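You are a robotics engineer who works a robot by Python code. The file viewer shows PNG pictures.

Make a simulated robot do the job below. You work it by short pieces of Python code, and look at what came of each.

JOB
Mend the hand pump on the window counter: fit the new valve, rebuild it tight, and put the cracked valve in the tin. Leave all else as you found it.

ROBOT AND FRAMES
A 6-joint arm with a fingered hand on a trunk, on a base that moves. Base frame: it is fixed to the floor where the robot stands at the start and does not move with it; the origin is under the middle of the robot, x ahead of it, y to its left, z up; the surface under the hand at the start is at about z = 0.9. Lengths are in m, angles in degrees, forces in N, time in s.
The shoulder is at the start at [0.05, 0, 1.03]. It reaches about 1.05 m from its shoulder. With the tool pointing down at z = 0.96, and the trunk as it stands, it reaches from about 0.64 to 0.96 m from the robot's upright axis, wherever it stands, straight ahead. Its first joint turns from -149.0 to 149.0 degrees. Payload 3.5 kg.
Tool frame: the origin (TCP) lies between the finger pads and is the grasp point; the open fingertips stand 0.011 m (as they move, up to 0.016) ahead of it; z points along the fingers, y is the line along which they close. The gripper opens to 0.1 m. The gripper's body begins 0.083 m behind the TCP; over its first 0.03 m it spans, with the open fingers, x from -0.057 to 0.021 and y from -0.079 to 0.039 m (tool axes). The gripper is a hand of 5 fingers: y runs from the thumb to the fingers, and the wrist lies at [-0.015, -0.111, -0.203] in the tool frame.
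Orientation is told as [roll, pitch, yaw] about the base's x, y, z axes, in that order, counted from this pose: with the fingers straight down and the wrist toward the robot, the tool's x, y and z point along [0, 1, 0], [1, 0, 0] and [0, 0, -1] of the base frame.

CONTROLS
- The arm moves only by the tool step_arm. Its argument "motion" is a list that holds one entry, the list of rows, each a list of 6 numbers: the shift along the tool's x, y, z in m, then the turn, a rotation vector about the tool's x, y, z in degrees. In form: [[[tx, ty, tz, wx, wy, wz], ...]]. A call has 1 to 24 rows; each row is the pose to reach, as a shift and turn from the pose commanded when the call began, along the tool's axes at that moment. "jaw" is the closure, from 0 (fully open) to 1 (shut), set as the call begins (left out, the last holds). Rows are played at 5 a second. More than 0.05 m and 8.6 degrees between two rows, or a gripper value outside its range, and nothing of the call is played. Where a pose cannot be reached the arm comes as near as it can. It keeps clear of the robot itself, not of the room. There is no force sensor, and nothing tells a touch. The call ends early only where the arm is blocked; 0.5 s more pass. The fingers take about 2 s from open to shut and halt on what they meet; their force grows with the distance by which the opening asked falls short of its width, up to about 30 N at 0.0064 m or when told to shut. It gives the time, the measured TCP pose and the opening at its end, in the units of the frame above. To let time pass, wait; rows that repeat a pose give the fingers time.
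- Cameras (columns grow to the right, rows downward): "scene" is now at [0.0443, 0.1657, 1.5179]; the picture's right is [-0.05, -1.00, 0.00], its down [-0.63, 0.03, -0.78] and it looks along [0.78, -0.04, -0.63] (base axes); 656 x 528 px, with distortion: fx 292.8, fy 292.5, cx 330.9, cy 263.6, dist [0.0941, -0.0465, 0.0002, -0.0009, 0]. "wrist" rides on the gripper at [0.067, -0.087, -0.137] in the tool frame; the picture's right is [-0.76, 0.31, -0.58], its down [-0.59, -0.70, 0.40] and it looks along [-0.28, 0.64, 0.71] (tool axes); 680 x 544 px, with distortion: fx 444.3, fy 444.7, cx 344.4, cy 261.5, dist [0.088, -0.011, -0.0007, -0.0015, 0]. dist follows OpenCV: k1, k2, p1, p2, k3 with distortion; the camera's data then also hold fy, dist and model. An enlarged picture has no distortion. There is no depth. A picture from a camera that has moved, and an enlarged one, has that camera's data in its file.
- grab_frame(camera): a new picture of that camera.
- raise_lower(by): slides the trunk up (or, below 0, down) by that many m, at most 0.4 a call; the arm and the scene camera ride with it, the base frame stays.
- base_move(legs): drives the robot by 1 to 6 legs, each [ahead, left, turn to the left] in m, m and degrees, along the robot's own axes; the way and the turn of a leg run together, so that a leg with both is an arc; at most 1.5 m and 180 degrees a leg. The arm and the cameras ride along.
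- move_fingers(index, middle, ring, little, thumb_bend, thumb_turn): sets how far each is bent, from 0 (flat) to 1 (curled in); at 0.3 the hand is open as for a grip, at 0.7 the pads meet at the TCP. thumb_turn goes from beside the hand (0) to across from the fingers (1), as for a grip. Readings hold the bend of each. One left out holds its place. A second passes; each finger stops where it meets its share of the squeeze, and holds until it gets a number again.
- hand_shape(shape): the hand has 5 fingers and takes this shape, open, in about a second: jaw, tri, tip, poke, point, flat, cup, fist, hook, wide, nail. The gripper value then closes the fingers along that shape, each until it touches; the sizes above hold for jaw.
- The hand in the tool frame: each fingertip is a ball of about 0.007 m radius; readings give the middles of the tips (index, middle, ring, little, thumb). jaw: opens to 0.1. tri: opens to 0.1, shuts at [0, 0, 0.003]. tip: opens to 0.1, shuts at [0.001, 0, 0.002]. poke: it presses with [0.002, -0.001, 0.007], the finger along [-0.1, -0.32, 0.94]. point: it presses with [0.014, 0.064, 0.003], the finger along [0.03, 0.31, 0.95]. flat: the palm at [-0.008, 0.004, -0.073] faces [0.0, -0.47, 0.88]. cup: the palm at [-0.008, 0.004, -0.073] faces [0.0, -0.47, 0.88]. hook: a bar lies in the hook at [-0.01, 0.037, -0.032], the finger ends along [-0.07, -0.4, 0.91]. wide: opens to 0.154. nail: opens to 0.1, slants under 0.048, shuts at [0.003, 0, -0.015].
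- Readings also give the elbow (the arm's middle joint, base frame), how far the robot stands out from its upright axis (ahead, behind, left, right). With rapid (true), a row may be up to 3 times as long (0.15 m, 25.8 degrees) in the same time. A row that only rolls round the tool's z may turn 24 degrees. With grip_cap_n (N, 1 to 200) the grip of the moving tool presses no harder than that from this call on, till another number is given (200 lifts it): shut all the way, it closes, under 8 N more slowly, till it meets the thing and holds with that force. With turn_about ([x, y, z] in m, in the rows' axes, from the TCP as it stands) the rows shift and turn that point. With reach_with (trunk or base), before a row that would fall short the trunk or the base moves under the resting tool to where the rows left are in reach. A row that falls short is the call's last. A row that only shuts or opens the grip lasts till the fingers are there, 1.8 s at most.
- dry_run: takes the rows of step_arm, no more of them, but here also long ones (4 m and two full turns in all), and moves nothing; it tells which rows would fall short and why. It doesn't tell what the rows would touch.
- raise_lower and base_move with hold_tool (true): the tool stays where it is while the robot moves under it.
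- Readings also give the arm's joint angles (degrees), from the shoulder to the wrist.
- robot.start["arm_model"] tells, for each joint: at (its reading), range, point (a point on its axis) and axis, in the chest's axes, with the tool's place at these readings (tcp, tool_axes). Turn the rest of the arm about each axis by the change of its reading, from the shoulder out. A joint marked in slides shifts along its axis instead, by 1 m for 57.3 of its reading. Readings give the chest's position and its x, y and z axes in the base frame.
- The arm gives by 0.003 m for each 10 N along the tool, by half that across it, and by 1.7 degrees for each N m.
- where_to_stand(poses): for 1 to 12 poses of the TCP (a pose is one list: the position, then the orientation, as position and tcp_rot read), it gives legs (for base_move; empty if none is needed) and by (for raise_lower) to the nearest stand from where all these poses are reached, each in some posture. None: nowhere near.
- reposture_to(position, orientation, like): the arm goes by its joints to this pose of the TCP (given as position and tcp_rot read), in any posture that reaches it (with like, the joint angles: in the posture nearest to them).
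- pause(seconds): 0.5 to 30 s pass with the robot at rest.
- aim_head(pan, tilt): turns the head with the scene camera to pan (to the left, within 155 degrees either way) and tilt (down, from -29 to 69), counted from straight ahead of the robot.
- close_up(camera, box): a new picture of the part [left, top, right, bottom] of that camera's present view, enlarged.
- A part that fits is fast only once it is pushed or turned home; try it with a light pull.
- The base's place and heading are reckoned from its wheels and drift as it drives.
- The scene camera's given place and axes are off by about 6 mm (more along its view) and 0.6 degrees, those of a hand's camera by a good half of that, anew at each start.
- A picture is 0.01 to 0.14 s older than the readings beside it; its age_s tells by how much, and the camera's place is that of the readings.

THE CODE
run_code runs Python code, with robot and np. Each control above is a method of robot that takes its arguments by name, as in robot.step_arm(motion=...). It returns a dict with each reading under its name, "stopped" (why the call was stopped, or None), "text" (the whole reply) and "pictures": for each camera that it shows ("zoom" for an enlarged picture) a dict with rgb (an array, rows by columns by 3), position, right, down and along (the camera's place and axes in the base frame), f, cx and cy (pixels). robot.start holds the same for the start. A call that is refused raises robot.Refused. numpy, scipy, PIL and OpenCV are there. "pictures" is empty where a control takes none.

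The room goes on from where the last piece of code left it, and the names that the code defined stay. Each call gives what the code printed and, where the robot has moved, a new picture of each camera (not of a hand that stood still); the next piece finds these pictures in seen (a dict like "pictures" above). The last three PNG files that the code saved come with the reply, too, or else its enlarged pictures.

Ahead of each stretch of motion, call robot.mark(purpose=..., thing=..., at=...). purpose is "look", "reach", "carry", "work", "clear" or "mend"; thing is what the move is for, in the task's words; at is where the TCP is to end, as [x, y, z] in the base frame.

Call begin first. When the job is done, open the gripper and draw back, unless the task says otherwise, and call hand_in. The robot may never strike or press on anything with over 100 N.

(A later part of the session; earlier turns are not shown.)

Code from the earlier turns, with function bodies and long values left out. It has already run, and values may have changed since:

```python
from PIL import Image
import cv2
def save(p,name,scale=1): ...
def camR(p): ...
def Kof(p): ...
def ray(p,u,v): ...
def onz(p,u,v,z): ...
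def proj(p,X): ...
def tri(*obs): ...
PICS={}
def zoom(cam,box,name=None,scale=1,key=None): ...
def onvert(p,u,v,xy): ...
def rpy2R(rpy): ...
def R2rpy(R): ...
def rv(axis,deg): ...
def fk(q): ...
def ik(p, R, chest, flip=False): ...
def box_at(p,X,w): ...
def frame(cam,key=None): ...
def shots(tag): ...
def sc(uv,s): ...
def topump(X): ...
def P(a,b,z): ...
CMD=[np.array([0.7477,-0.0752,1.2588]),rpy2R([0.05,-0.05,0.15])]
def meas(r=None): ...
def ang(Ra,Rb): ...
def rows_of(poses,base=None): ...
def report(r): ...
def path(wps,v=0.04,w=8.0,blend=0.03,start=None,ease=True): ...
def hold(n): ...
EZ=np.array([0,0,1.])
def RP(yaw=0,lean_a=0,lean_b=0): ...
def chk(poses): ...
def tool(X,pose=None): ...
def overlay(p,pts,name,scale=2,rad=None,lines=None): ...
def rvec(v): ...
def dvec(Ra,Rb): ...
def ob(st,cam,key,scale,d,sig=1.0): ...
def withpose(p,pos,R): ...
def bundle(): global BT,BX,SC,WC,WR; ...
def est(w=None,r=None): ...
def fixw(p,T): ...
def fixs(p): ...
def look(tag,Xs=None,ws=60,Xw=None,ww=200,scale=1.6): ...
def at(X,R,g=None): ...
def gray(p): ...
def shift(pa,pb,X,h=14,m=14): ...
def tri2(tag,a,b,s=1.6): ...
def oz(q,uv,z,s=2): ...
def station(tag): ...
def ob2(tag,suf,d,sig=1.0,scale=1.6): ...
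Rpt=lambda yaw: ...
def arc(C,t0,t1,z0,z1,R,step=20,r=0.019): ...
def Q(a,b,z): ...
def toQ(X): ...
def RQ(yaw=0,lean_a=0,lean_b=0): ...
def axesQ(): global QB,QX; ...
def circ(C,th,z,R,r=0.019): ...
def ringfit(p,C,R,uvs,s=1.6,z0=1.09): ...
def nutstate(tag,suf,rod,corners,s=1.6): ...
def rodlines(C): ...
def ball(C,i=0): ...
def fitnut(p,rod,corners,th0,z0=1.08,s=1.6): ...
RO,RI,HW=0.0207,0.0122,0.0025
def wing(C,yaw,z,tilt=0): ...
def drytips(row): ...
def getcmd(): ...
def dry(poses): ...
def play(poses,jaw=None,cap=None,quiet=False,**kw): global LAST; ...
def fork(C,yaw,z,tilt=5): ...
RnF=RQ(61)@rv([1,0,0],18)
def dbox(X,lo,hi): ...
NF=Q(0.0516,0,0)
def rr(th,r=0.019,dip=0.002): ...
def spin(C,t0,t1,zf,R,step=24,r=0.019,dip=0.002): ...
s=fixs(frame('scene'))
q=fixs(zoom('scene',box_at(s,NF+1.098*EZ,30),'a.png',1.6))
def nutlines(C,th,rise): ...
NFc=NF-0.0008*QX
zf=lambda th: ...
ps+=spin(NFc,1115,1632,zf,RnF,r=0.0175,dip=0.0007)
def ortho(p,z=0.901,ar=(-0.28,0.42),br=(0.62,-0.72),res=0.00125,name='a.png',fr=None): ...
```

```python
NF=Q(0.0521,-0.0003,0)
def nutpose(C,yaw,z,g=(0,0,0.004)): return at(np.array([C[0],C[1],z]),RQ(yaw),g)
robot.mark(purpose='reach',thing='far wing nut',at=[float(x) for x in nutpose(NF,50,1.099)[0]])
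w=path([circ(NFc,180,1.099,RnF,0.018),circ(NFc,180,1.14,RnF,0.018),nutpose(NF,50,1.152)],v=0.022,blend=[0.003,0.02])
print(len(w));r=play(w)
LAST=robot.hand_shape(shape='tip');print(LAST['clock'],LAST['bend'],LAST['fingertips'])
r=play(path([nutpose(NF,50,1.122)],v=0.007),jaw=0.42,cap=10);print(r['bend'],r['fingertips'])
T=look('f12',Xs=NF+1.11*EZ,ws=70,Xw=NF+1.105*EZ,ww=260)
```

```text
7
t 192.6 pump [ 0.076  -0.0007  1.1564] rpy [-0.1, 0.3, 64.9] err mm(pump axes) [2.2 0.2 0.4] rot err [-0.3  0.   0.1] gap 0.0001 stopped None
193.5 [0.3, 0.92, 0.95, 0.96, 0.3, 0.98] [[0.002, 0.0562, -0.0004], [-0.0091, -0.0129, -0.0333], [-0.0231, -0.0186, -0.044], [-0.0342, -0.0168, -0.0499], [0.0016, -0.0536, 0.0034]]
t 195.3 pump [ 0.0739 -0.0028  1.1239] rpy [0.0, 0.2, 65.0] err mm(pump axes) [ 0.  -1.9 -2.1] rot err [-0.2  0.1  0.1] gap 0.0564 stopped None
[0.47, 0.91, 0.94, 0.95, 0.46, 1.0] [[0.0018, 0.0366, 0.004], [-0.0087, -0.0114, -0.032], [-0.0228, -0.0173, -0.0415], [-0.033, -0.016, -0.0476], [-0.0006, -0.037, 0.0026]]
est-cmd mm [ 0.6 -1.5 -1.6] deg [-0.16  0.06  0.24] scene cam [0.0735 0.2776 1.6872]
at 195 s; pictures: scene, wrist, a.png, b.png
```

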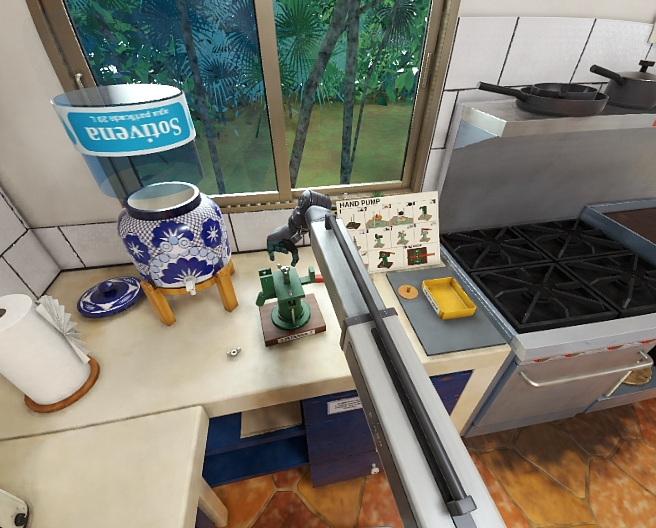

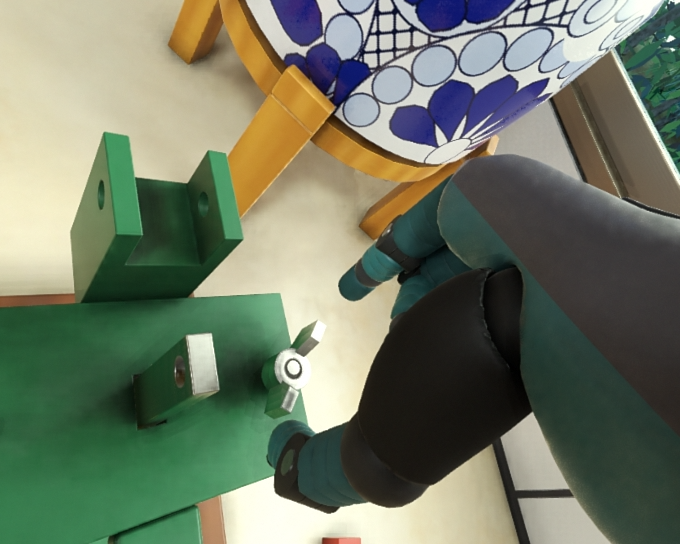

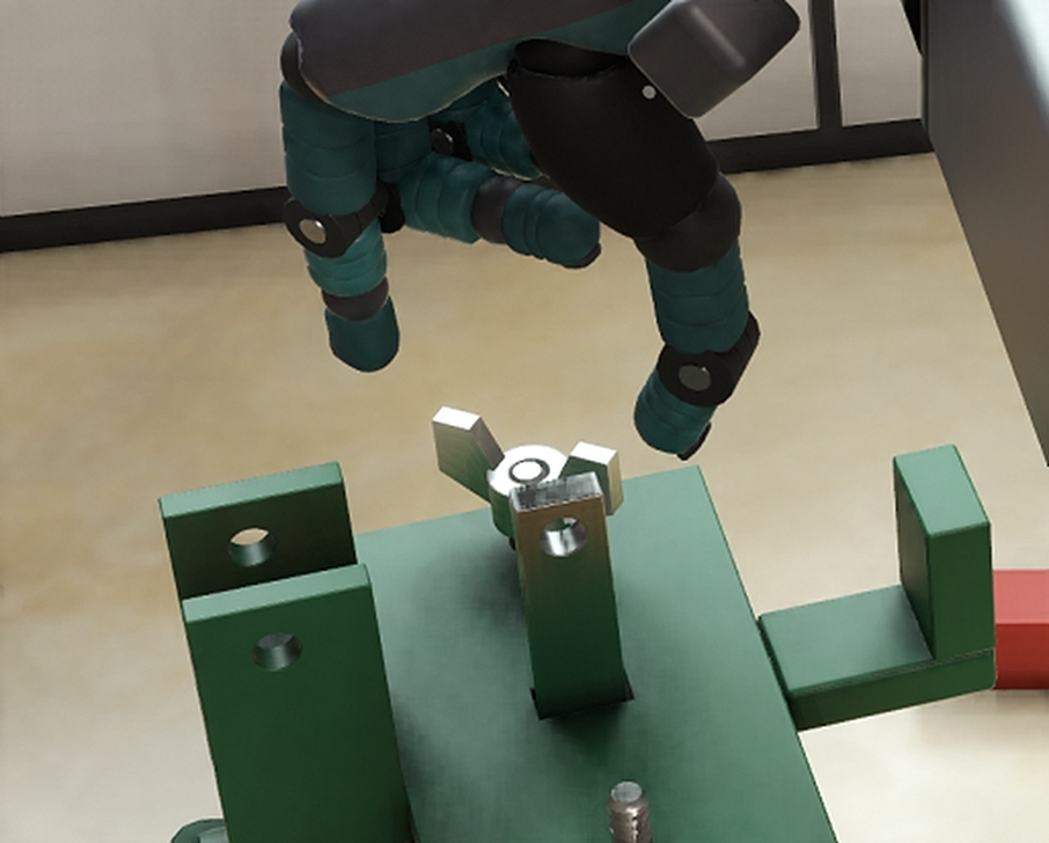

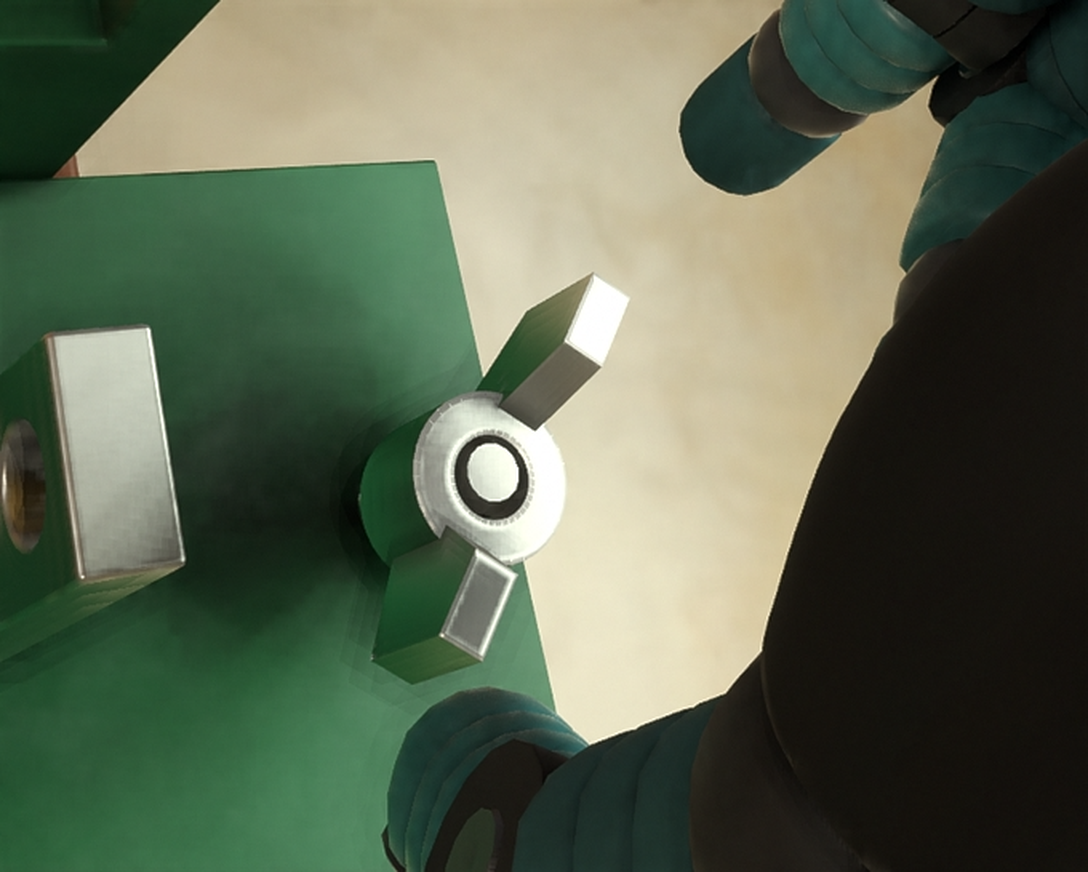

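```python
def t2(tag,a,b,s=1.6):
    X,e=tri((PICS[tag+'_sz'],*sc(a,s)),(PICS[tag+'_wz'],*sc(b,s)));T=PICS[tag+'_sz']['T']
    print('Q',toQ(X),'tool',T[1].T@(X-T[0]),e);return X
A=[t2('f12',a,b) for a,b in [((433,422),(594,274)),((443,407),(630,297)),((607,466),(441,635)),((617,449),(481,660)),((528,470),(493,472))]]
d=toQ(A[0])+toQ(A[1])-toQ(A[2])-toQ(A[3]);print(np.degrees(np.arctan2(d[1],d[0])),np.linalg.norm(d)/2)
wz=PICS['f12_wz'];T=wz['T']
B=[onz(wz,*sc(uv,1.6),1.106) for uv in [(594,274),(630,297),(441,635),(481,660)]]
print([T[1].T@(b-T[0]) for b in B]);d=toQ(B[0])+toQ(B[1])-toQ(B[2])-toQ(B[3]);print(np.degrees(np.arctan2(d[1],d[0])),np.linalg.norm(d)/2)
```

```text
Q [0.0626 0.0163 1.1062] tool [0.0038 0.0205 0.0181] [0.0004, 0.0004]
Q [0.0661 0.0133 1.1069] tool [-0.0007  0.0204  0.0174] [0.0005, 0.0005]
Q [ 0.0359 -0.0159  1.1067] tool [ 0.0037 -0.0214  0.0177] [0.0003, 0.0003]
Q [ 0.0383 -0.0189  1.1088] tool [ 0.     -0.0221  0.0157] [0.0004, 0.0004]
Q [ 0.0504 -0.0011  1.0981] tool [ 0.0021 -0.0007  0.0263] [0.0003, 0.0003]
49.78057021319045 0.04218958161413334
[array([0.0038, 0.0201, 0.0183]), array([-0.001 ,  0.0204,  0.0183]), array([ 0.0033, -0.0213,  0.0185]), array([-0.0013, -0.0213,  0.0185])]
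50.67114667377747 0.04161986881799988
at 195 s; pictures: none, as the robot has not moved
```

```python
def rel(dx=0,dy=0,dz=0,pose=None):
    p,R=pose or CMD;return (p+R@np.array([dx,dy,dz]),R.copy())
r=play(path([rel(0.0007,-0.0003,0.0218)],v=0.008))
r=play(hold(7),jaw=1.0,cap=10);print(r['bend'],r['fingertips'])
T=look('f13',Xs=NF+1.11*EZ,ws=70,Xw=NF+1.105*EZ,ww=260)
```

```text
t 196.7 pump [ 0.0736 -0.0007  1.1031] rpy [0.0, 0.3, 65.0] err mm(pump axes) [ 0.5  0.  -1.1] rot err [-0.3  0.1  0.1] gap 0.0564 stopped None
t 199.4 pump [ 0.0735 -0.0007  1.1033] rpy [0.0, 0.2, 65.0] err mm(pump axes) [ 0.4  0.  -0.9] rot err [-0.2  0.1  0.1] gap 0.0366 stopped None
[0.54, 1.0, 1.0, 1.0, 0.55, 1.0] [[-0.0008, 0.0246, 0.0029], [-0.0081, -0.0162, -0.0478], [-0.023, -0.0202, -0.053], [-0.0318, -0.0169, -0.0623], [0.0016, -0.0257, 0.0021]]
est-cmd mm [ 1.3 -0.5 -0.8] deg [-0.18  0.06  0.16] scene cam [0.0735 0.2775 1.6872]
at 199 s; pictures: scene, wrist, a.png, b.png
```

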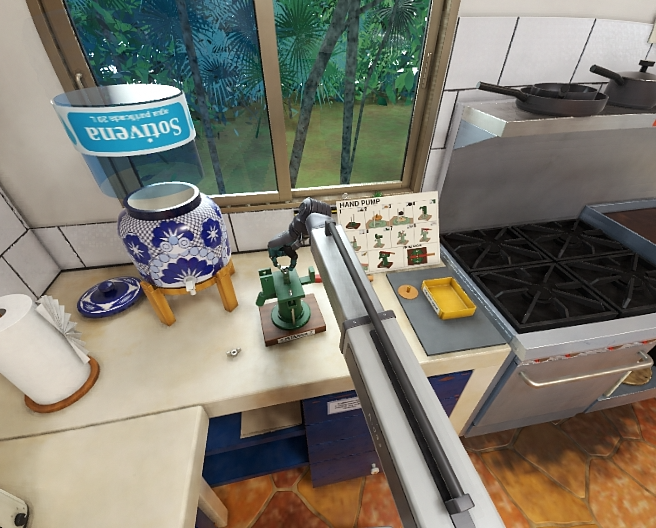

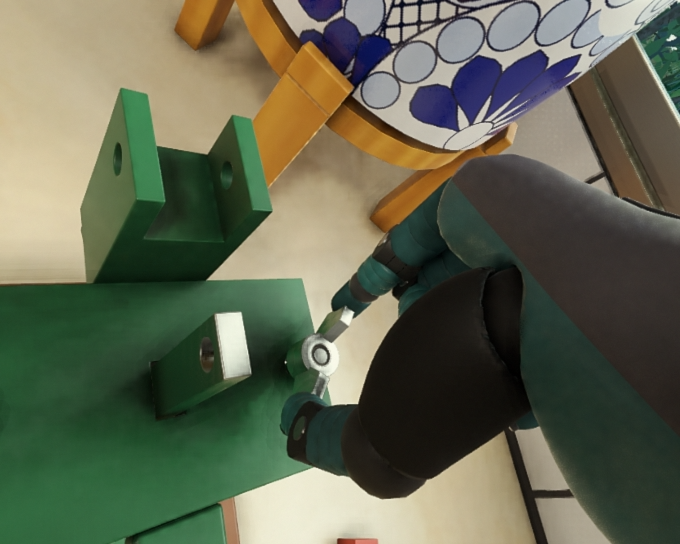

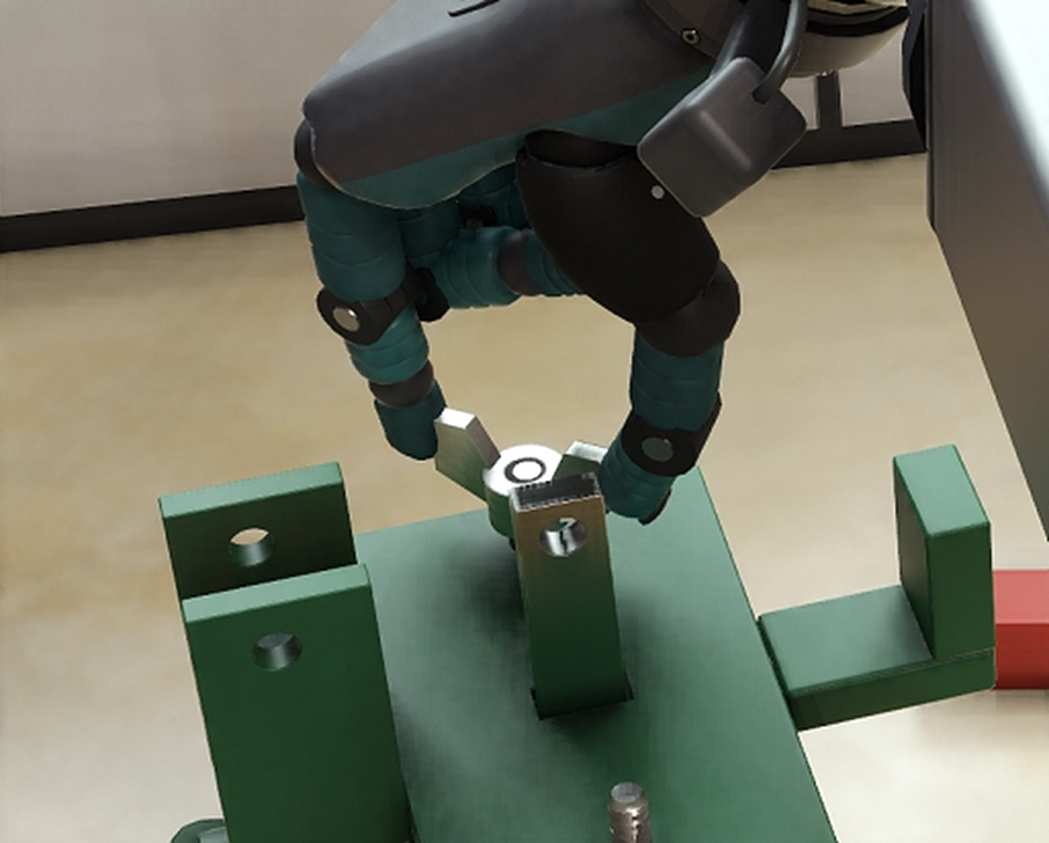

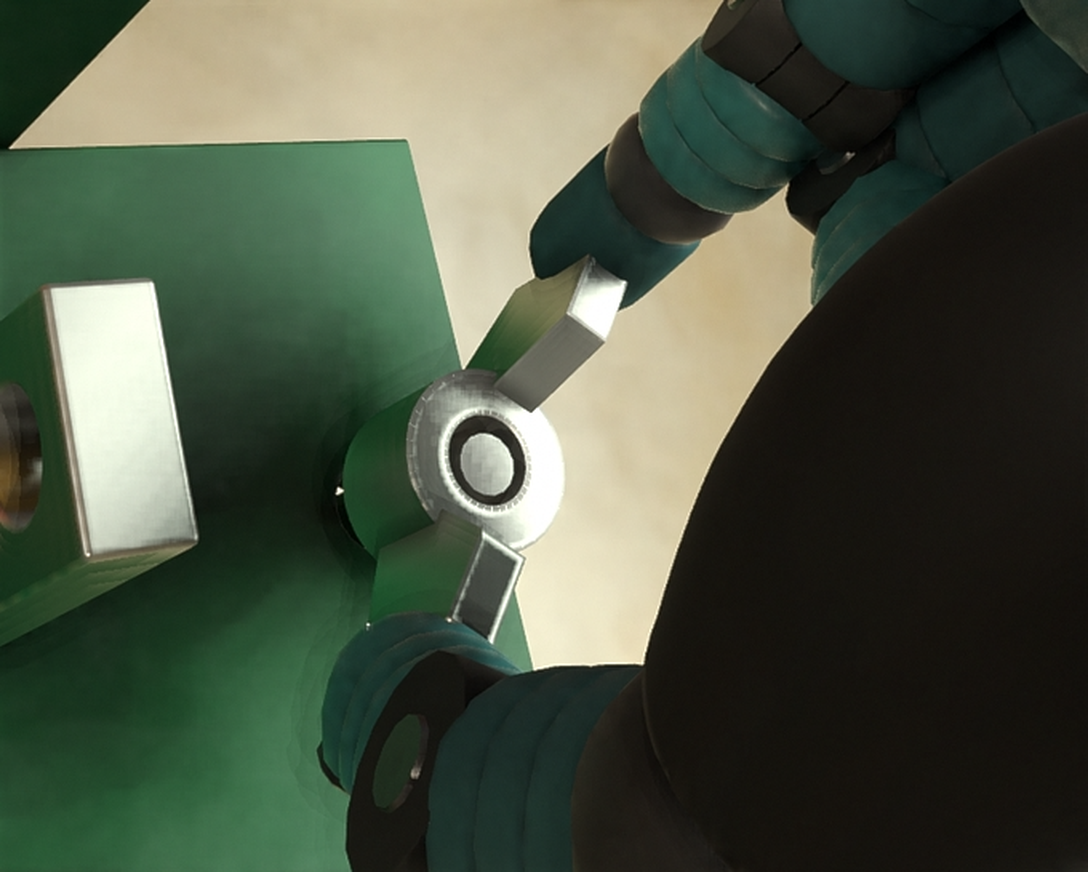

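```python
NUTG=(CMD[0].copy(),CMD[1].copy())
dst=P(-0.135,0.085,0)
robot.mark(purpose='carry',thing='far wing nut',at=[float(dst[0]),float(dst[1]),0.922])
r=play([rel(dz=-d) for d in (0.003,0.007,0.013,0.02,0.026)]);print(r['fingertips'])
T=look('f14',Xs=NF+1.115*EZ,ws=70,Xw=NF+1.12*EZ,ww=260)
```

```text
t 200.8 pump [ 0.0743 -0.0013  1.1298] rpy [0.0, 0.3, 65.0] err mm(pump axes) [ 1.2 -0.6 -0.4] rot err [-0.3  0.1  0.1] gap 0.0362 stopped None
[[-0.0002, 0.0263, 0.0044], [-0.0075, -0.0146, -0.0486], [-0.0239, -0.0185, -0.0555], [-0.0325, -0.017, -0.0629], [0.0016, -0.0257, 0.0021]]
est-cmd mm [ 1.5 -0.4  0.5] deg [-0.22  0.12  0.17] scene cam [0.0735 0.2776 1.6872]
at 201 s; pictures: scene, wrist, a.png, b.png
```

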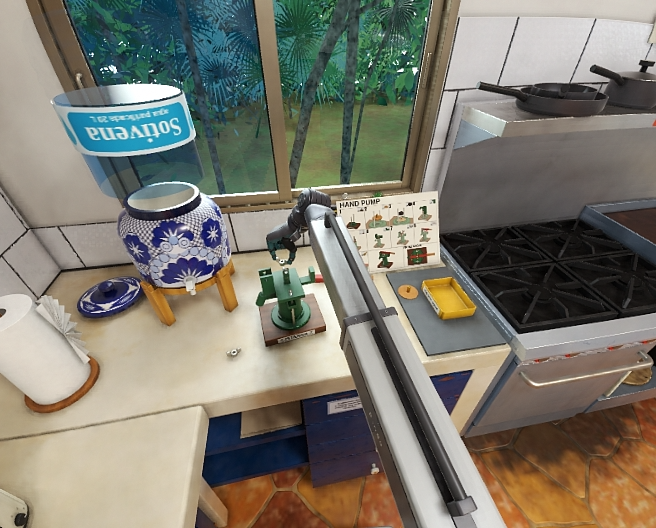

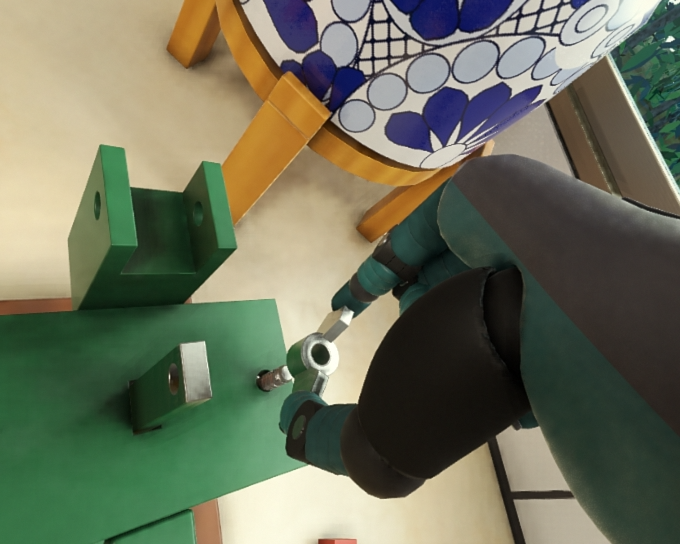

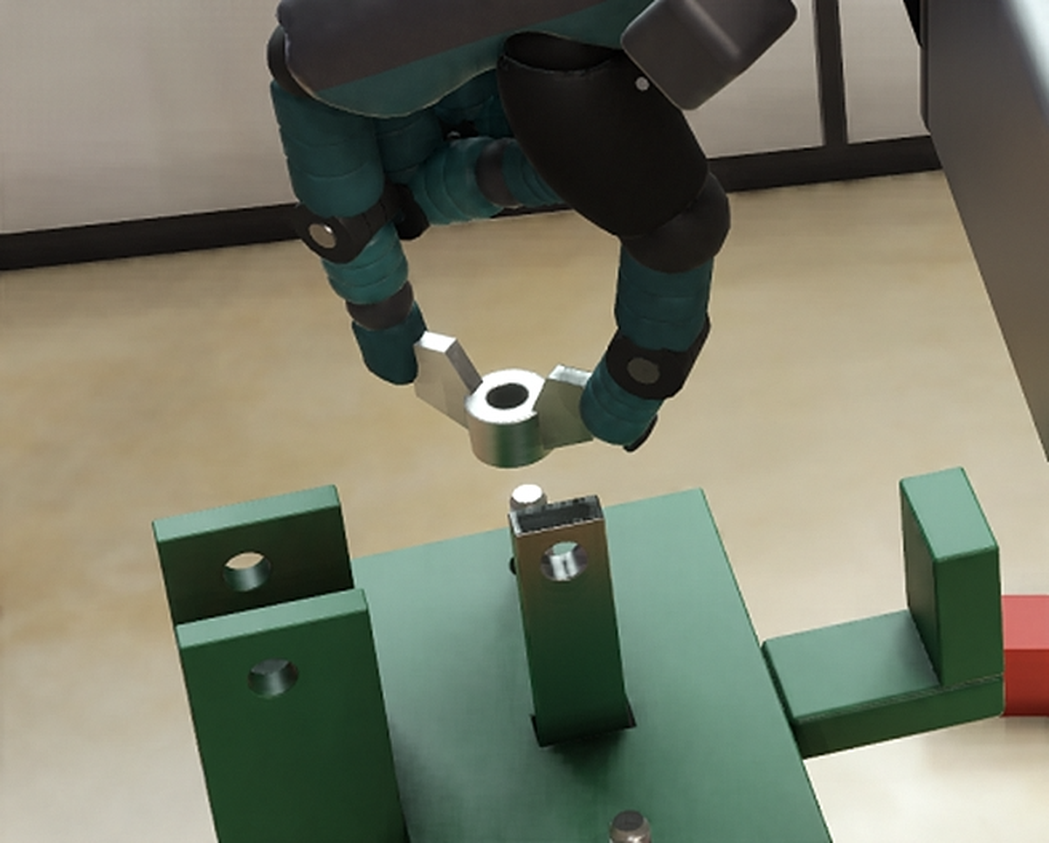

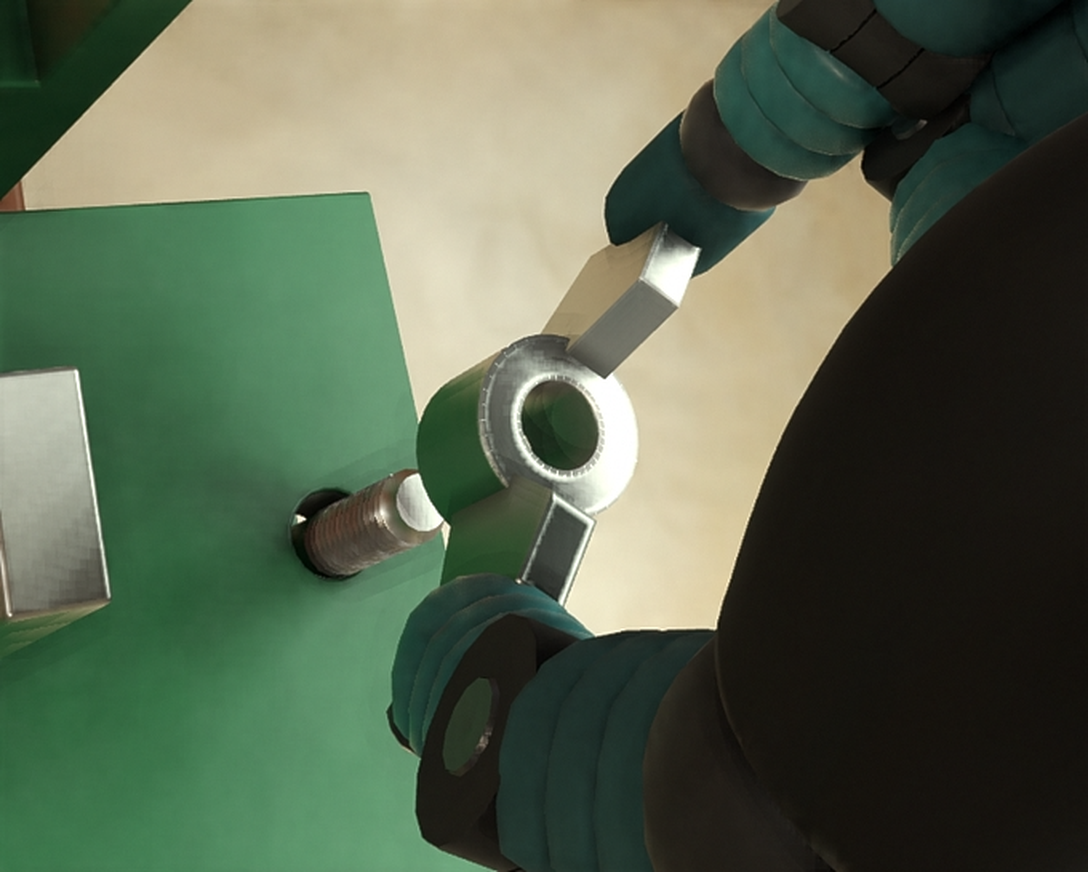

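```python
R=CMD[1].copy()
w=path([(CMD[0]+0.05*EZ,R),(P(-0.10,0.06,1.18),R),(P(-0.14,0.085,1.10),R),(P(-0.14,0.085,0.928),R)],v=0.035,blend=[0.03,0.04,0.04])
print(len(w));r=play(w)
T=look('f15',Xs=P(-0.14,0.085,0.92),ws=70,Xw=P(-0.14,0.085,0.92),ww=260);print(topump(T[0]))
```

```text
16
t 204.4 pump [-0.1401  0.0865  0.9266] rpy [0.0, 0.2, 65.0] err mm(pump axes) [-0.1  1.5 -1.4] rot err [-0.2  0.1  0.1] gap 0.0363 stopped None
est-cmd mm [ 0.4  1.3 -1.4] deg [-0.18  0.09  0.17] scene cam [0.0727 0.2778 1.6872]
[-0.1396  0.0863  0.9266]
at 204 s; pictures: scene, wrist, a.png, b.png
```

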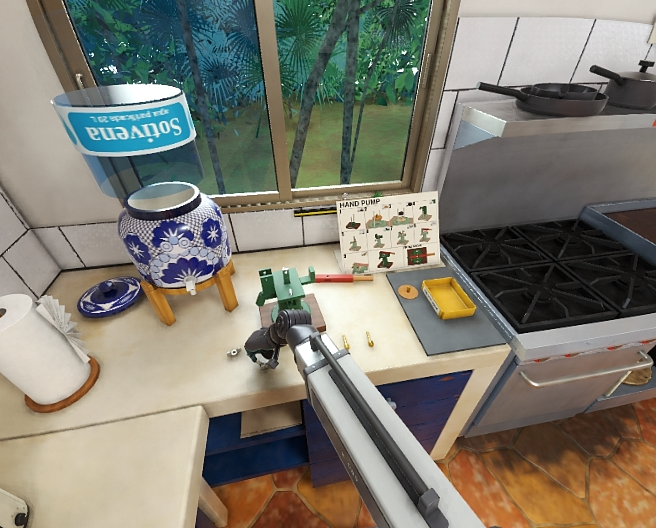

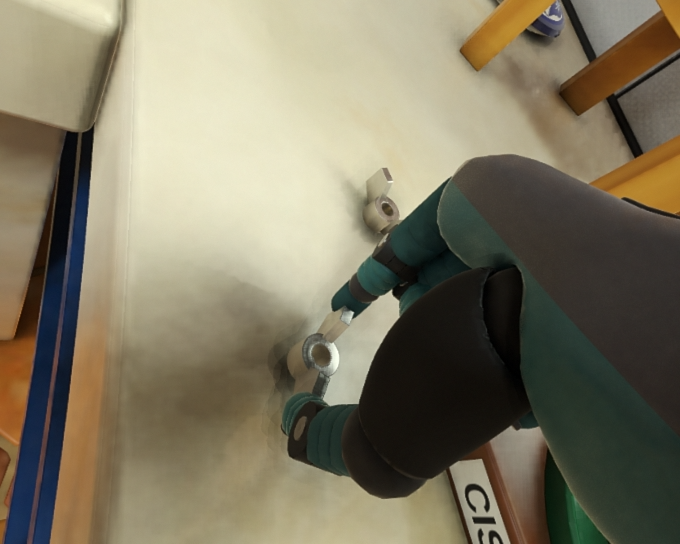

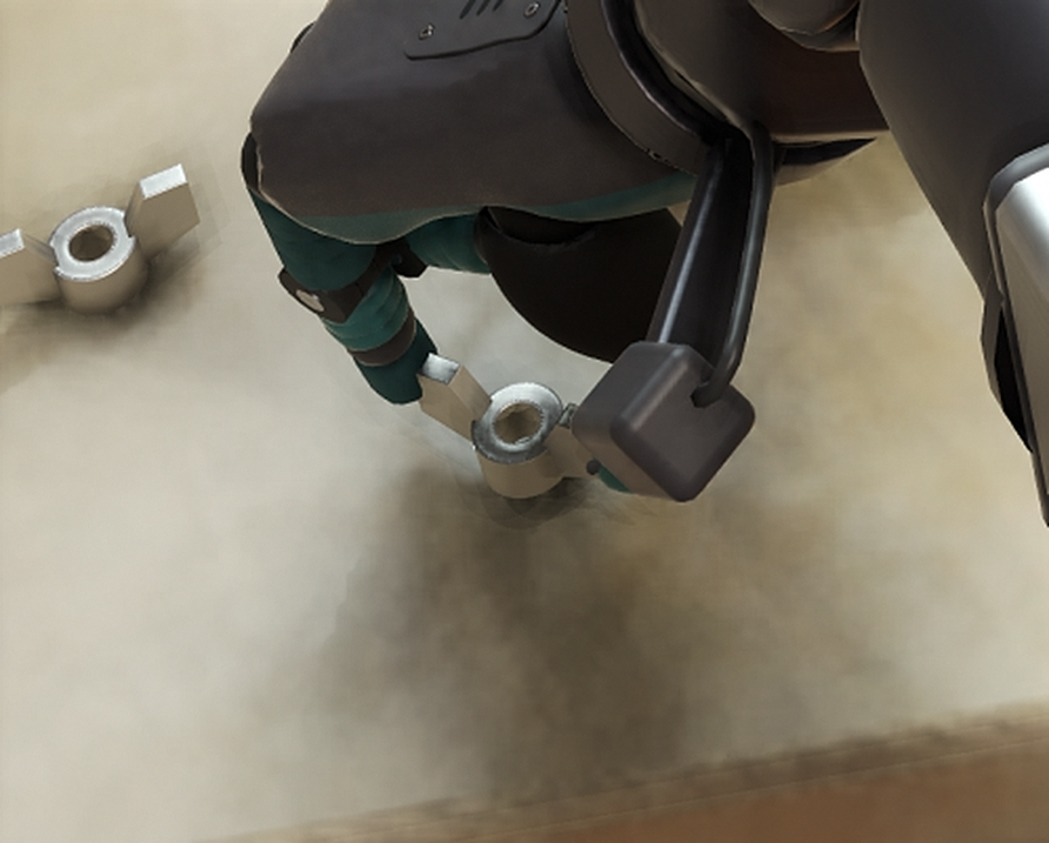

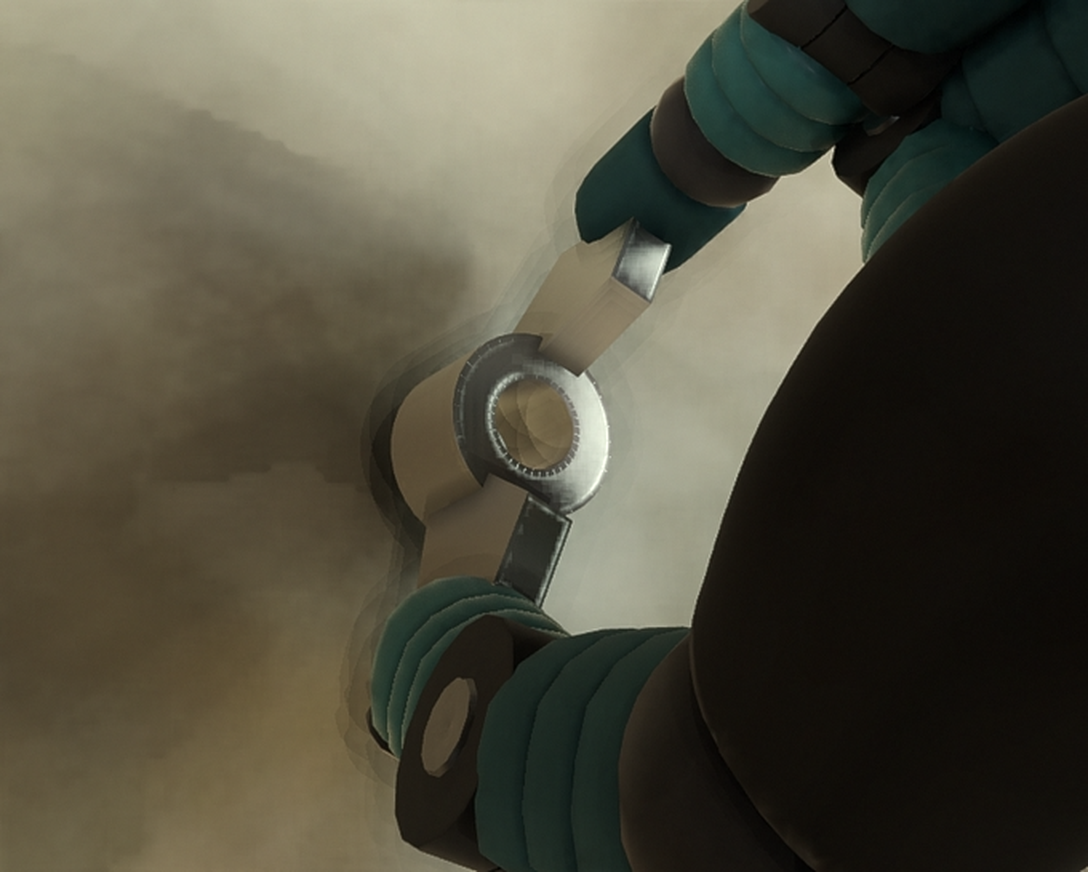

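```python
r=play([rel(dz=0.0035),rel(dz=0.0052)])
NUT2=(CMD[0].copy(),CMD[1].copy())
robot.mark(purpose='clear',thing='far wing nut',at=[float(x) for x in CMD[0]+0.06*EZ])
r=play(hold(2),jaw=0.42);print(r['fingertips'])
T=look('f16',Xw=P(-0.14,0.085,0.915),ww=260)
def cappose(z,da=0,db=0.006,yaw=0): return (Q(-0.001+da,db,z),RQ(yaw))
robot.mark(purpose='reach',thing='cap',at=[float(x) for x in cappose(1.07)[0]])
w=path([(CMD[0]+0.09*EZ,CMD[1]),(Q(-0.10,0.06,1.17),RQ(18)),cappose(1.165)],v=0.04,blend=[0.05,0.04])
print(len(w));r=play(w)
LAST=robot.hand_shape(shape='wide');print(LAST['clock'],LAST['bend'],LAST['fingertips'])
T=look('c0',Xs=P(-0.11,0.13,0.91),ws=70)
```

```text
t 205.2 pump [-0.1405  0.0855  0.9217] rpy [0.0, 0.2, 65.0] err mm(pump axes) [-0.5  0.5 -1.1] rot err [-0.2  0.1  0.1] gap 0.0352 stopped None
t 207.1 pump [-0.1404  0.0855  0.9219] rpy [0.0, 0.2, 65.0] err mm(pump axes) [-0.4  0.5 -0.9] rot err [-0.2  0.1  0.1] gap 0.0595 stopped None
[[-0.0001, 0.0349, 0.0039], [-0.0091, -0.0123, -0.0339], [-0.0238, -0.0171, -0.0412], [-0.0328, -0.0163, -0.0495], [0.0001, -0.037, 0.0028]]
est-cmd mm [-0.2  0.4 -0.8] deg [-0.17  0.08  0.22] scene cam [0.0727 0.2778 1.6872]
11
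t 209.8 pump [ 0.0214 -0.0013  1.1642] rpy [0.1, 0.1, 14.7] err mm(pump axes) [ 1.   0.6 -0.8] rot err [ 0.1  0.1 -0.2] gap 0.0593 stopped None
210.7 [0.12, 0.15, 0.18, 0.1, 0.01, 1.0] [[0.0057, 0.0806, -0.0186], [-0.0108, 0.0808, -0.0142], [-0.0278, 0.0756, -0.0138], [-0.0479, 0.0681, -0.0316], [-0.0009, -0.0843, -0.0122]]
est-cmd mm [ 1.7 -0.1 -0.9] deg [-0.02 -0.   -0.02] scene cam [0.0732 0.2777 1.6872]
at 211 s; pictures: scene, wrist, b.png, a.png
```

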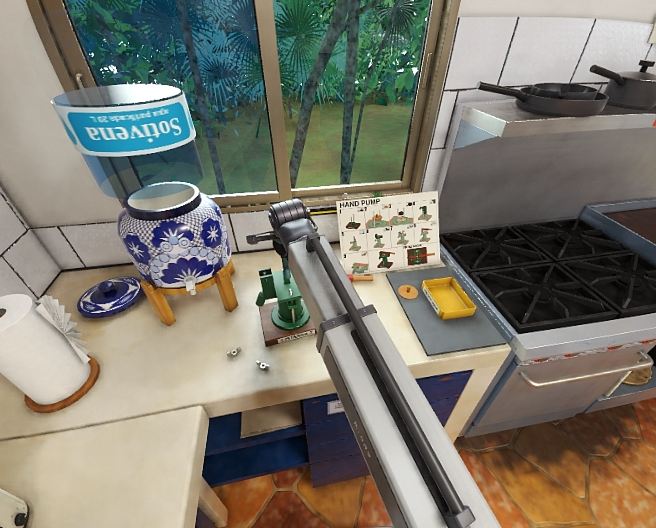

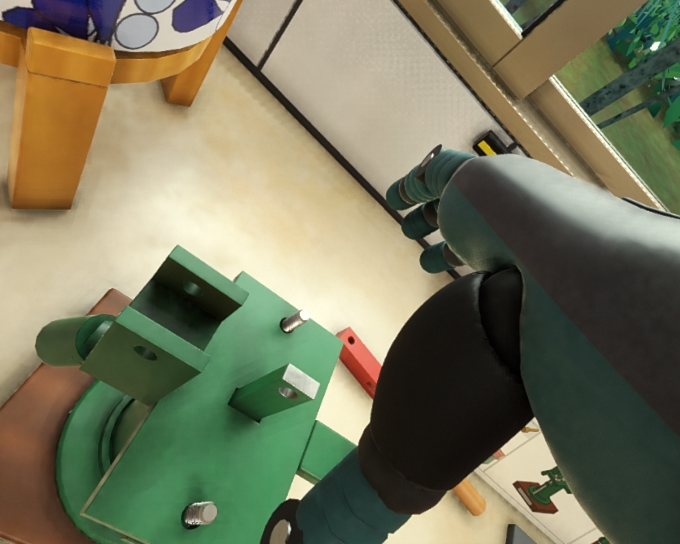

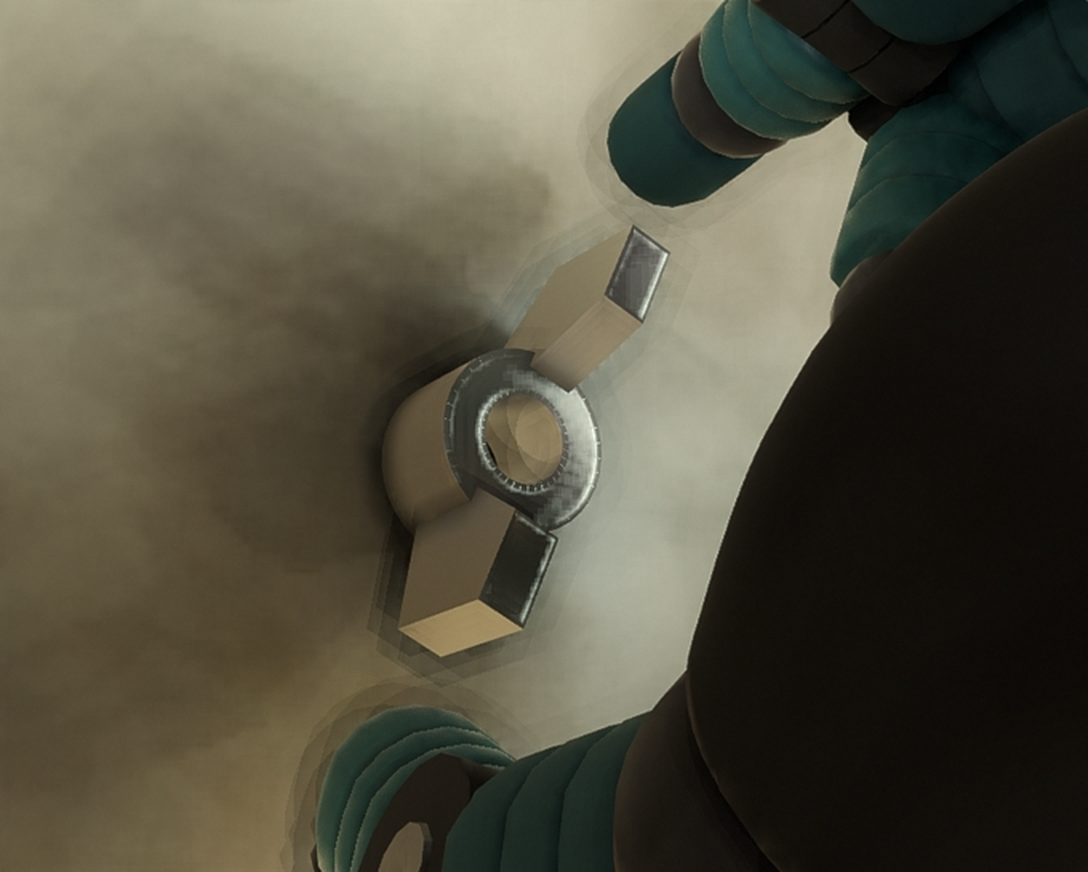

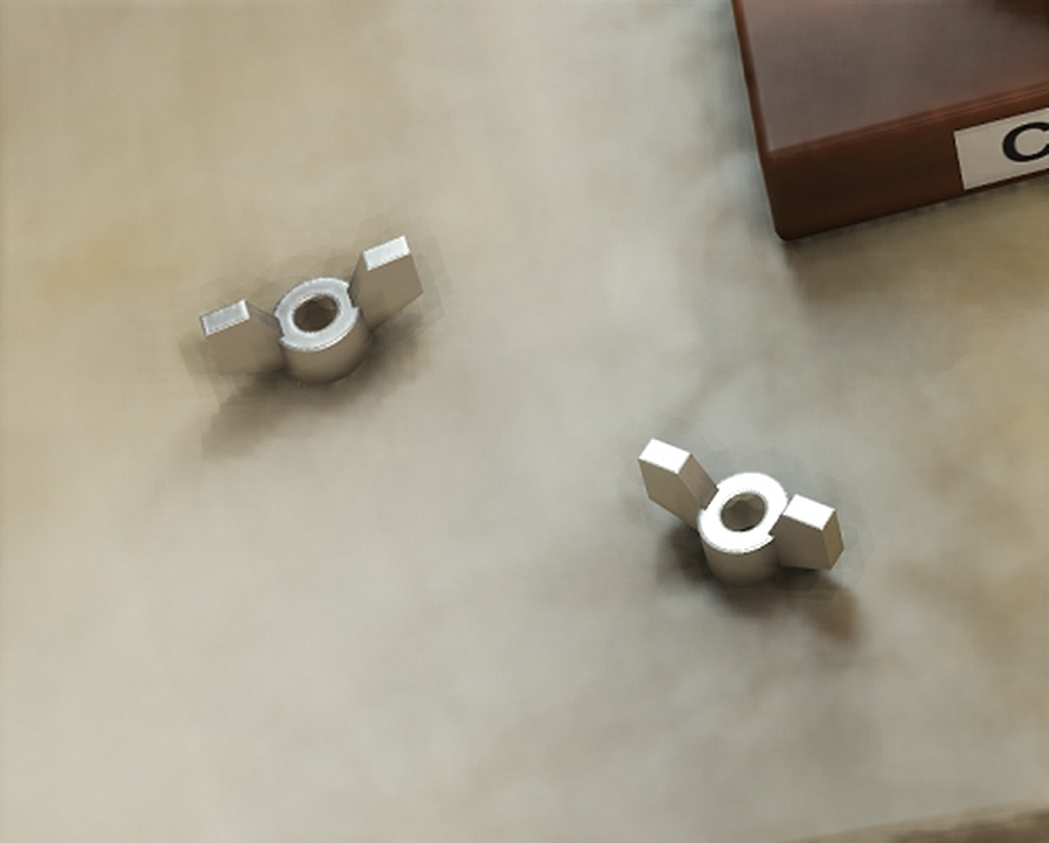

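```python
pw=PICS['c0_w']
print([toQ(onz(pw,*uv,1.078)) for uv in [(243,271),(343,340),(81,511)]],[toQ(onz(pw,*uv,1.0965)) for uv in [(304,317),(208,512)]])
def cappose(z,da=0,db=0.006,yaw=0,tilt=2): return (Q(da,db,z),RQ(yaw)@rv([1,0,0],tilt))
r=play(path([cappose(1.085,0.001)],v=0.02));print(r['bend'],r['fingertips'])
T=look('c1',Xs=Q(0,0,1.1),ws=90)
for t in r['fingertips']: print(toQ(T[0]+T[1]@np.array(t)))
```

```text
[array([0.064 , 0.0388, 1.078 ]), array([ 0.0649, -0.039 ,  1.078 ]), array([-0.067,  0.041,  1.078])] [array([ 0.05  , -0.0016,  1.0965]), array([-0.0525,  0.0005,  1.0965])]
t 212.4 pump [ 0.0242 -0.0018  1.0839] rpy [0.1, 1.8, 14.9] err mm(pump axes) [ 1.8 -0.1 -1.1] rot err [ 0.1 -0.2  0. ] gap 0.1538 stopped None
[0.11, 0.13, 0.1, 0.0, 0.0, 1.0] [[0.0058, 0.0823, -0.02], [-0.011, 0.0842, -0.0158], [-0.0268, 0.0848, -0.0199], [-0.0464, 0.0763, -0.0417], [0.0007, -0.0852, -0.0139]]
est-cmd mm [ 1.7 -0.2 -0.7] deg [ 0.06 -0.15  0.06] scene cam [0.0732 0.2778 1.6872]
[0.0856 0.0115 1.1017]
[ 0.0874 -0.0053  1.0974]
[ 0.0881 -0.0211  1.1015]
[ 0.0804 -0.0407  1.1235]
[-0.082   0.0062  1.101 ]
at 212 s; pictures: scene, wrist, a.png
```

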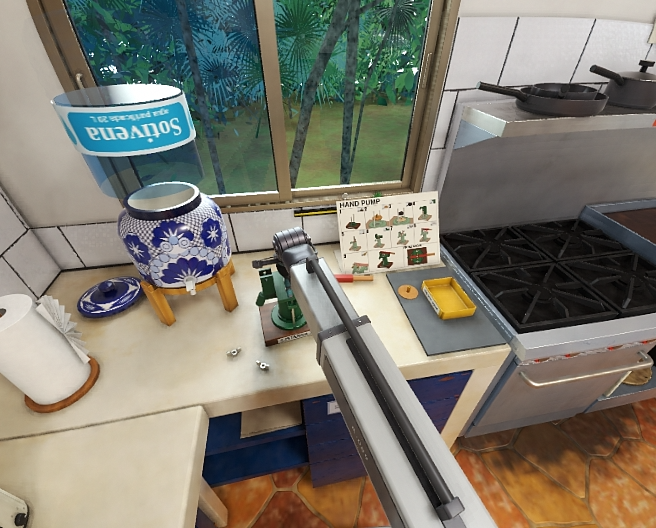

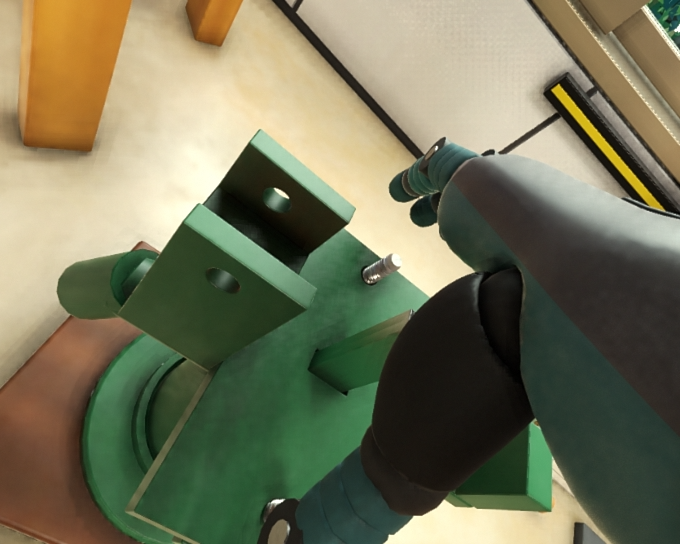

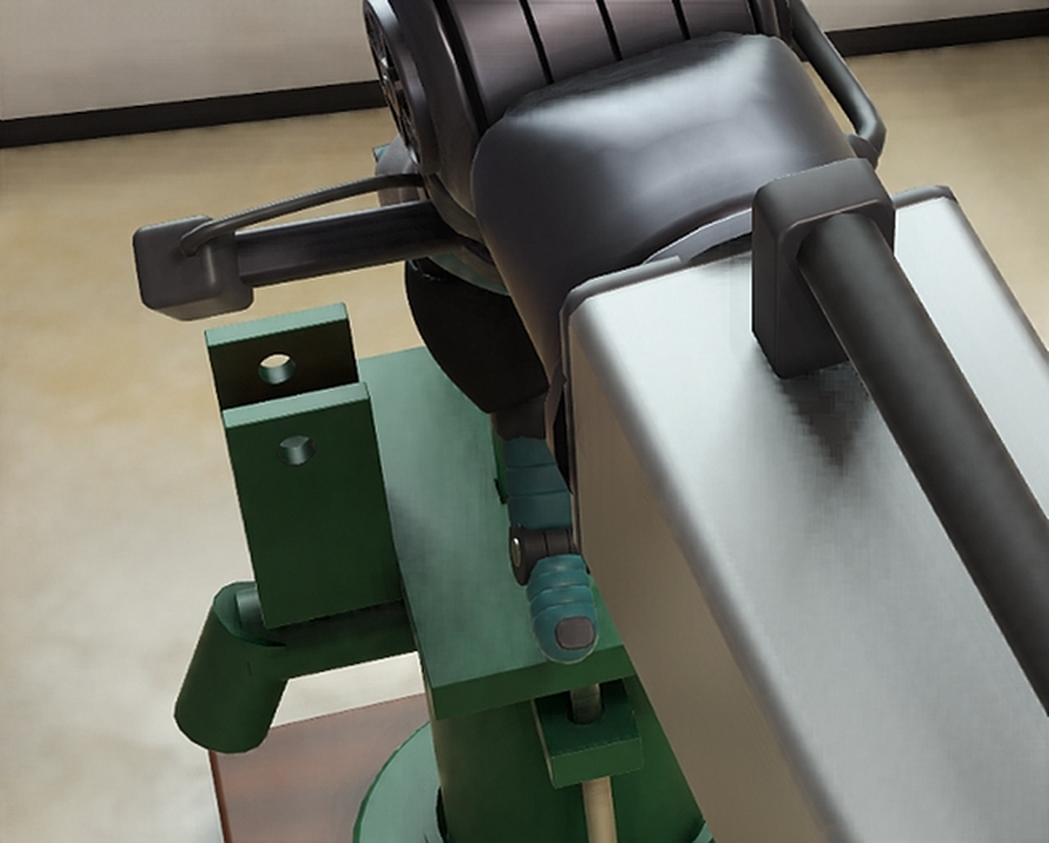

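```python
p1,p2=PICS['f12_w'],PICS['f8_w']
def tw(pa,a,pb,b):
    X,e=tri((pa,*a),(pb,*b));print(toQ(X),e);return X
# fork corners from two wrist views
s=PICS['f12_sz']
for nm,a,b in [('near cheek top, inner-near',sc((370,585),1.6),(119,235.5)),('near cheek top, outer-near',sc((184,603),1.6),(104,132)),('far cheek top, outer-far',sc((160,498),1.6),(225,153)),('far top inner-far',sc((337,462),1.6),(243,238.5))]:
    print(nm,end=' ');tw(s,a,p1,b)
def onplane(p,uv,X0,n):
    o,r=ray(p,*uv);return o+r*((X0-o)@n)/(r@n)
print('floor inner edge',[toQ(onplane(p1,uv,Q(0,0.04,0),QB)) for uv in [(125,265),(207,265),(88,302),(192,297)]])
print('floor outer edge',[toQ(onplane(p1,uv,Q(0,0.076,0),QB)) for uv in [(136,179),(187,182)]])
save(p1,'b.png',2)
print([k for k in PICS if 'sheet' in k or k.startswith('sh')])
sf=fixs(frame('scene'))
q=zoom('scene',[336,226,392,271],'a.png',2)
```

```text
near cheek top, inner-near [-0.0202  0.04    1.1351] [0.0005, 0.0005]
near cheek top, outer-near [-0.0208  0.0743  1.1391] [0.0019, 0.0019]
far cheek top, outer-far [0.0181 0.0754 1.1358] [0.0005, 0.0005]
far top inner-far [0.018  0.0401 1.1361] [0.0005, 0.0005]
floor inner edge [array([-0.014 ,  0.04  ,  1.1123]), array([0.0138, 0.04  , 1.1121]), array([-0.0188,  0.04  ,  1.0765]), array([0.0204, 0.04  , 1.0761])]
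floor outer edge [array([-0.0064,  0.076 ,  1.11  ]), array([0.0116, 0.076 , 1.1122])]
['p1_sheet']
at 212 s; pictures: b.png, a.png
```

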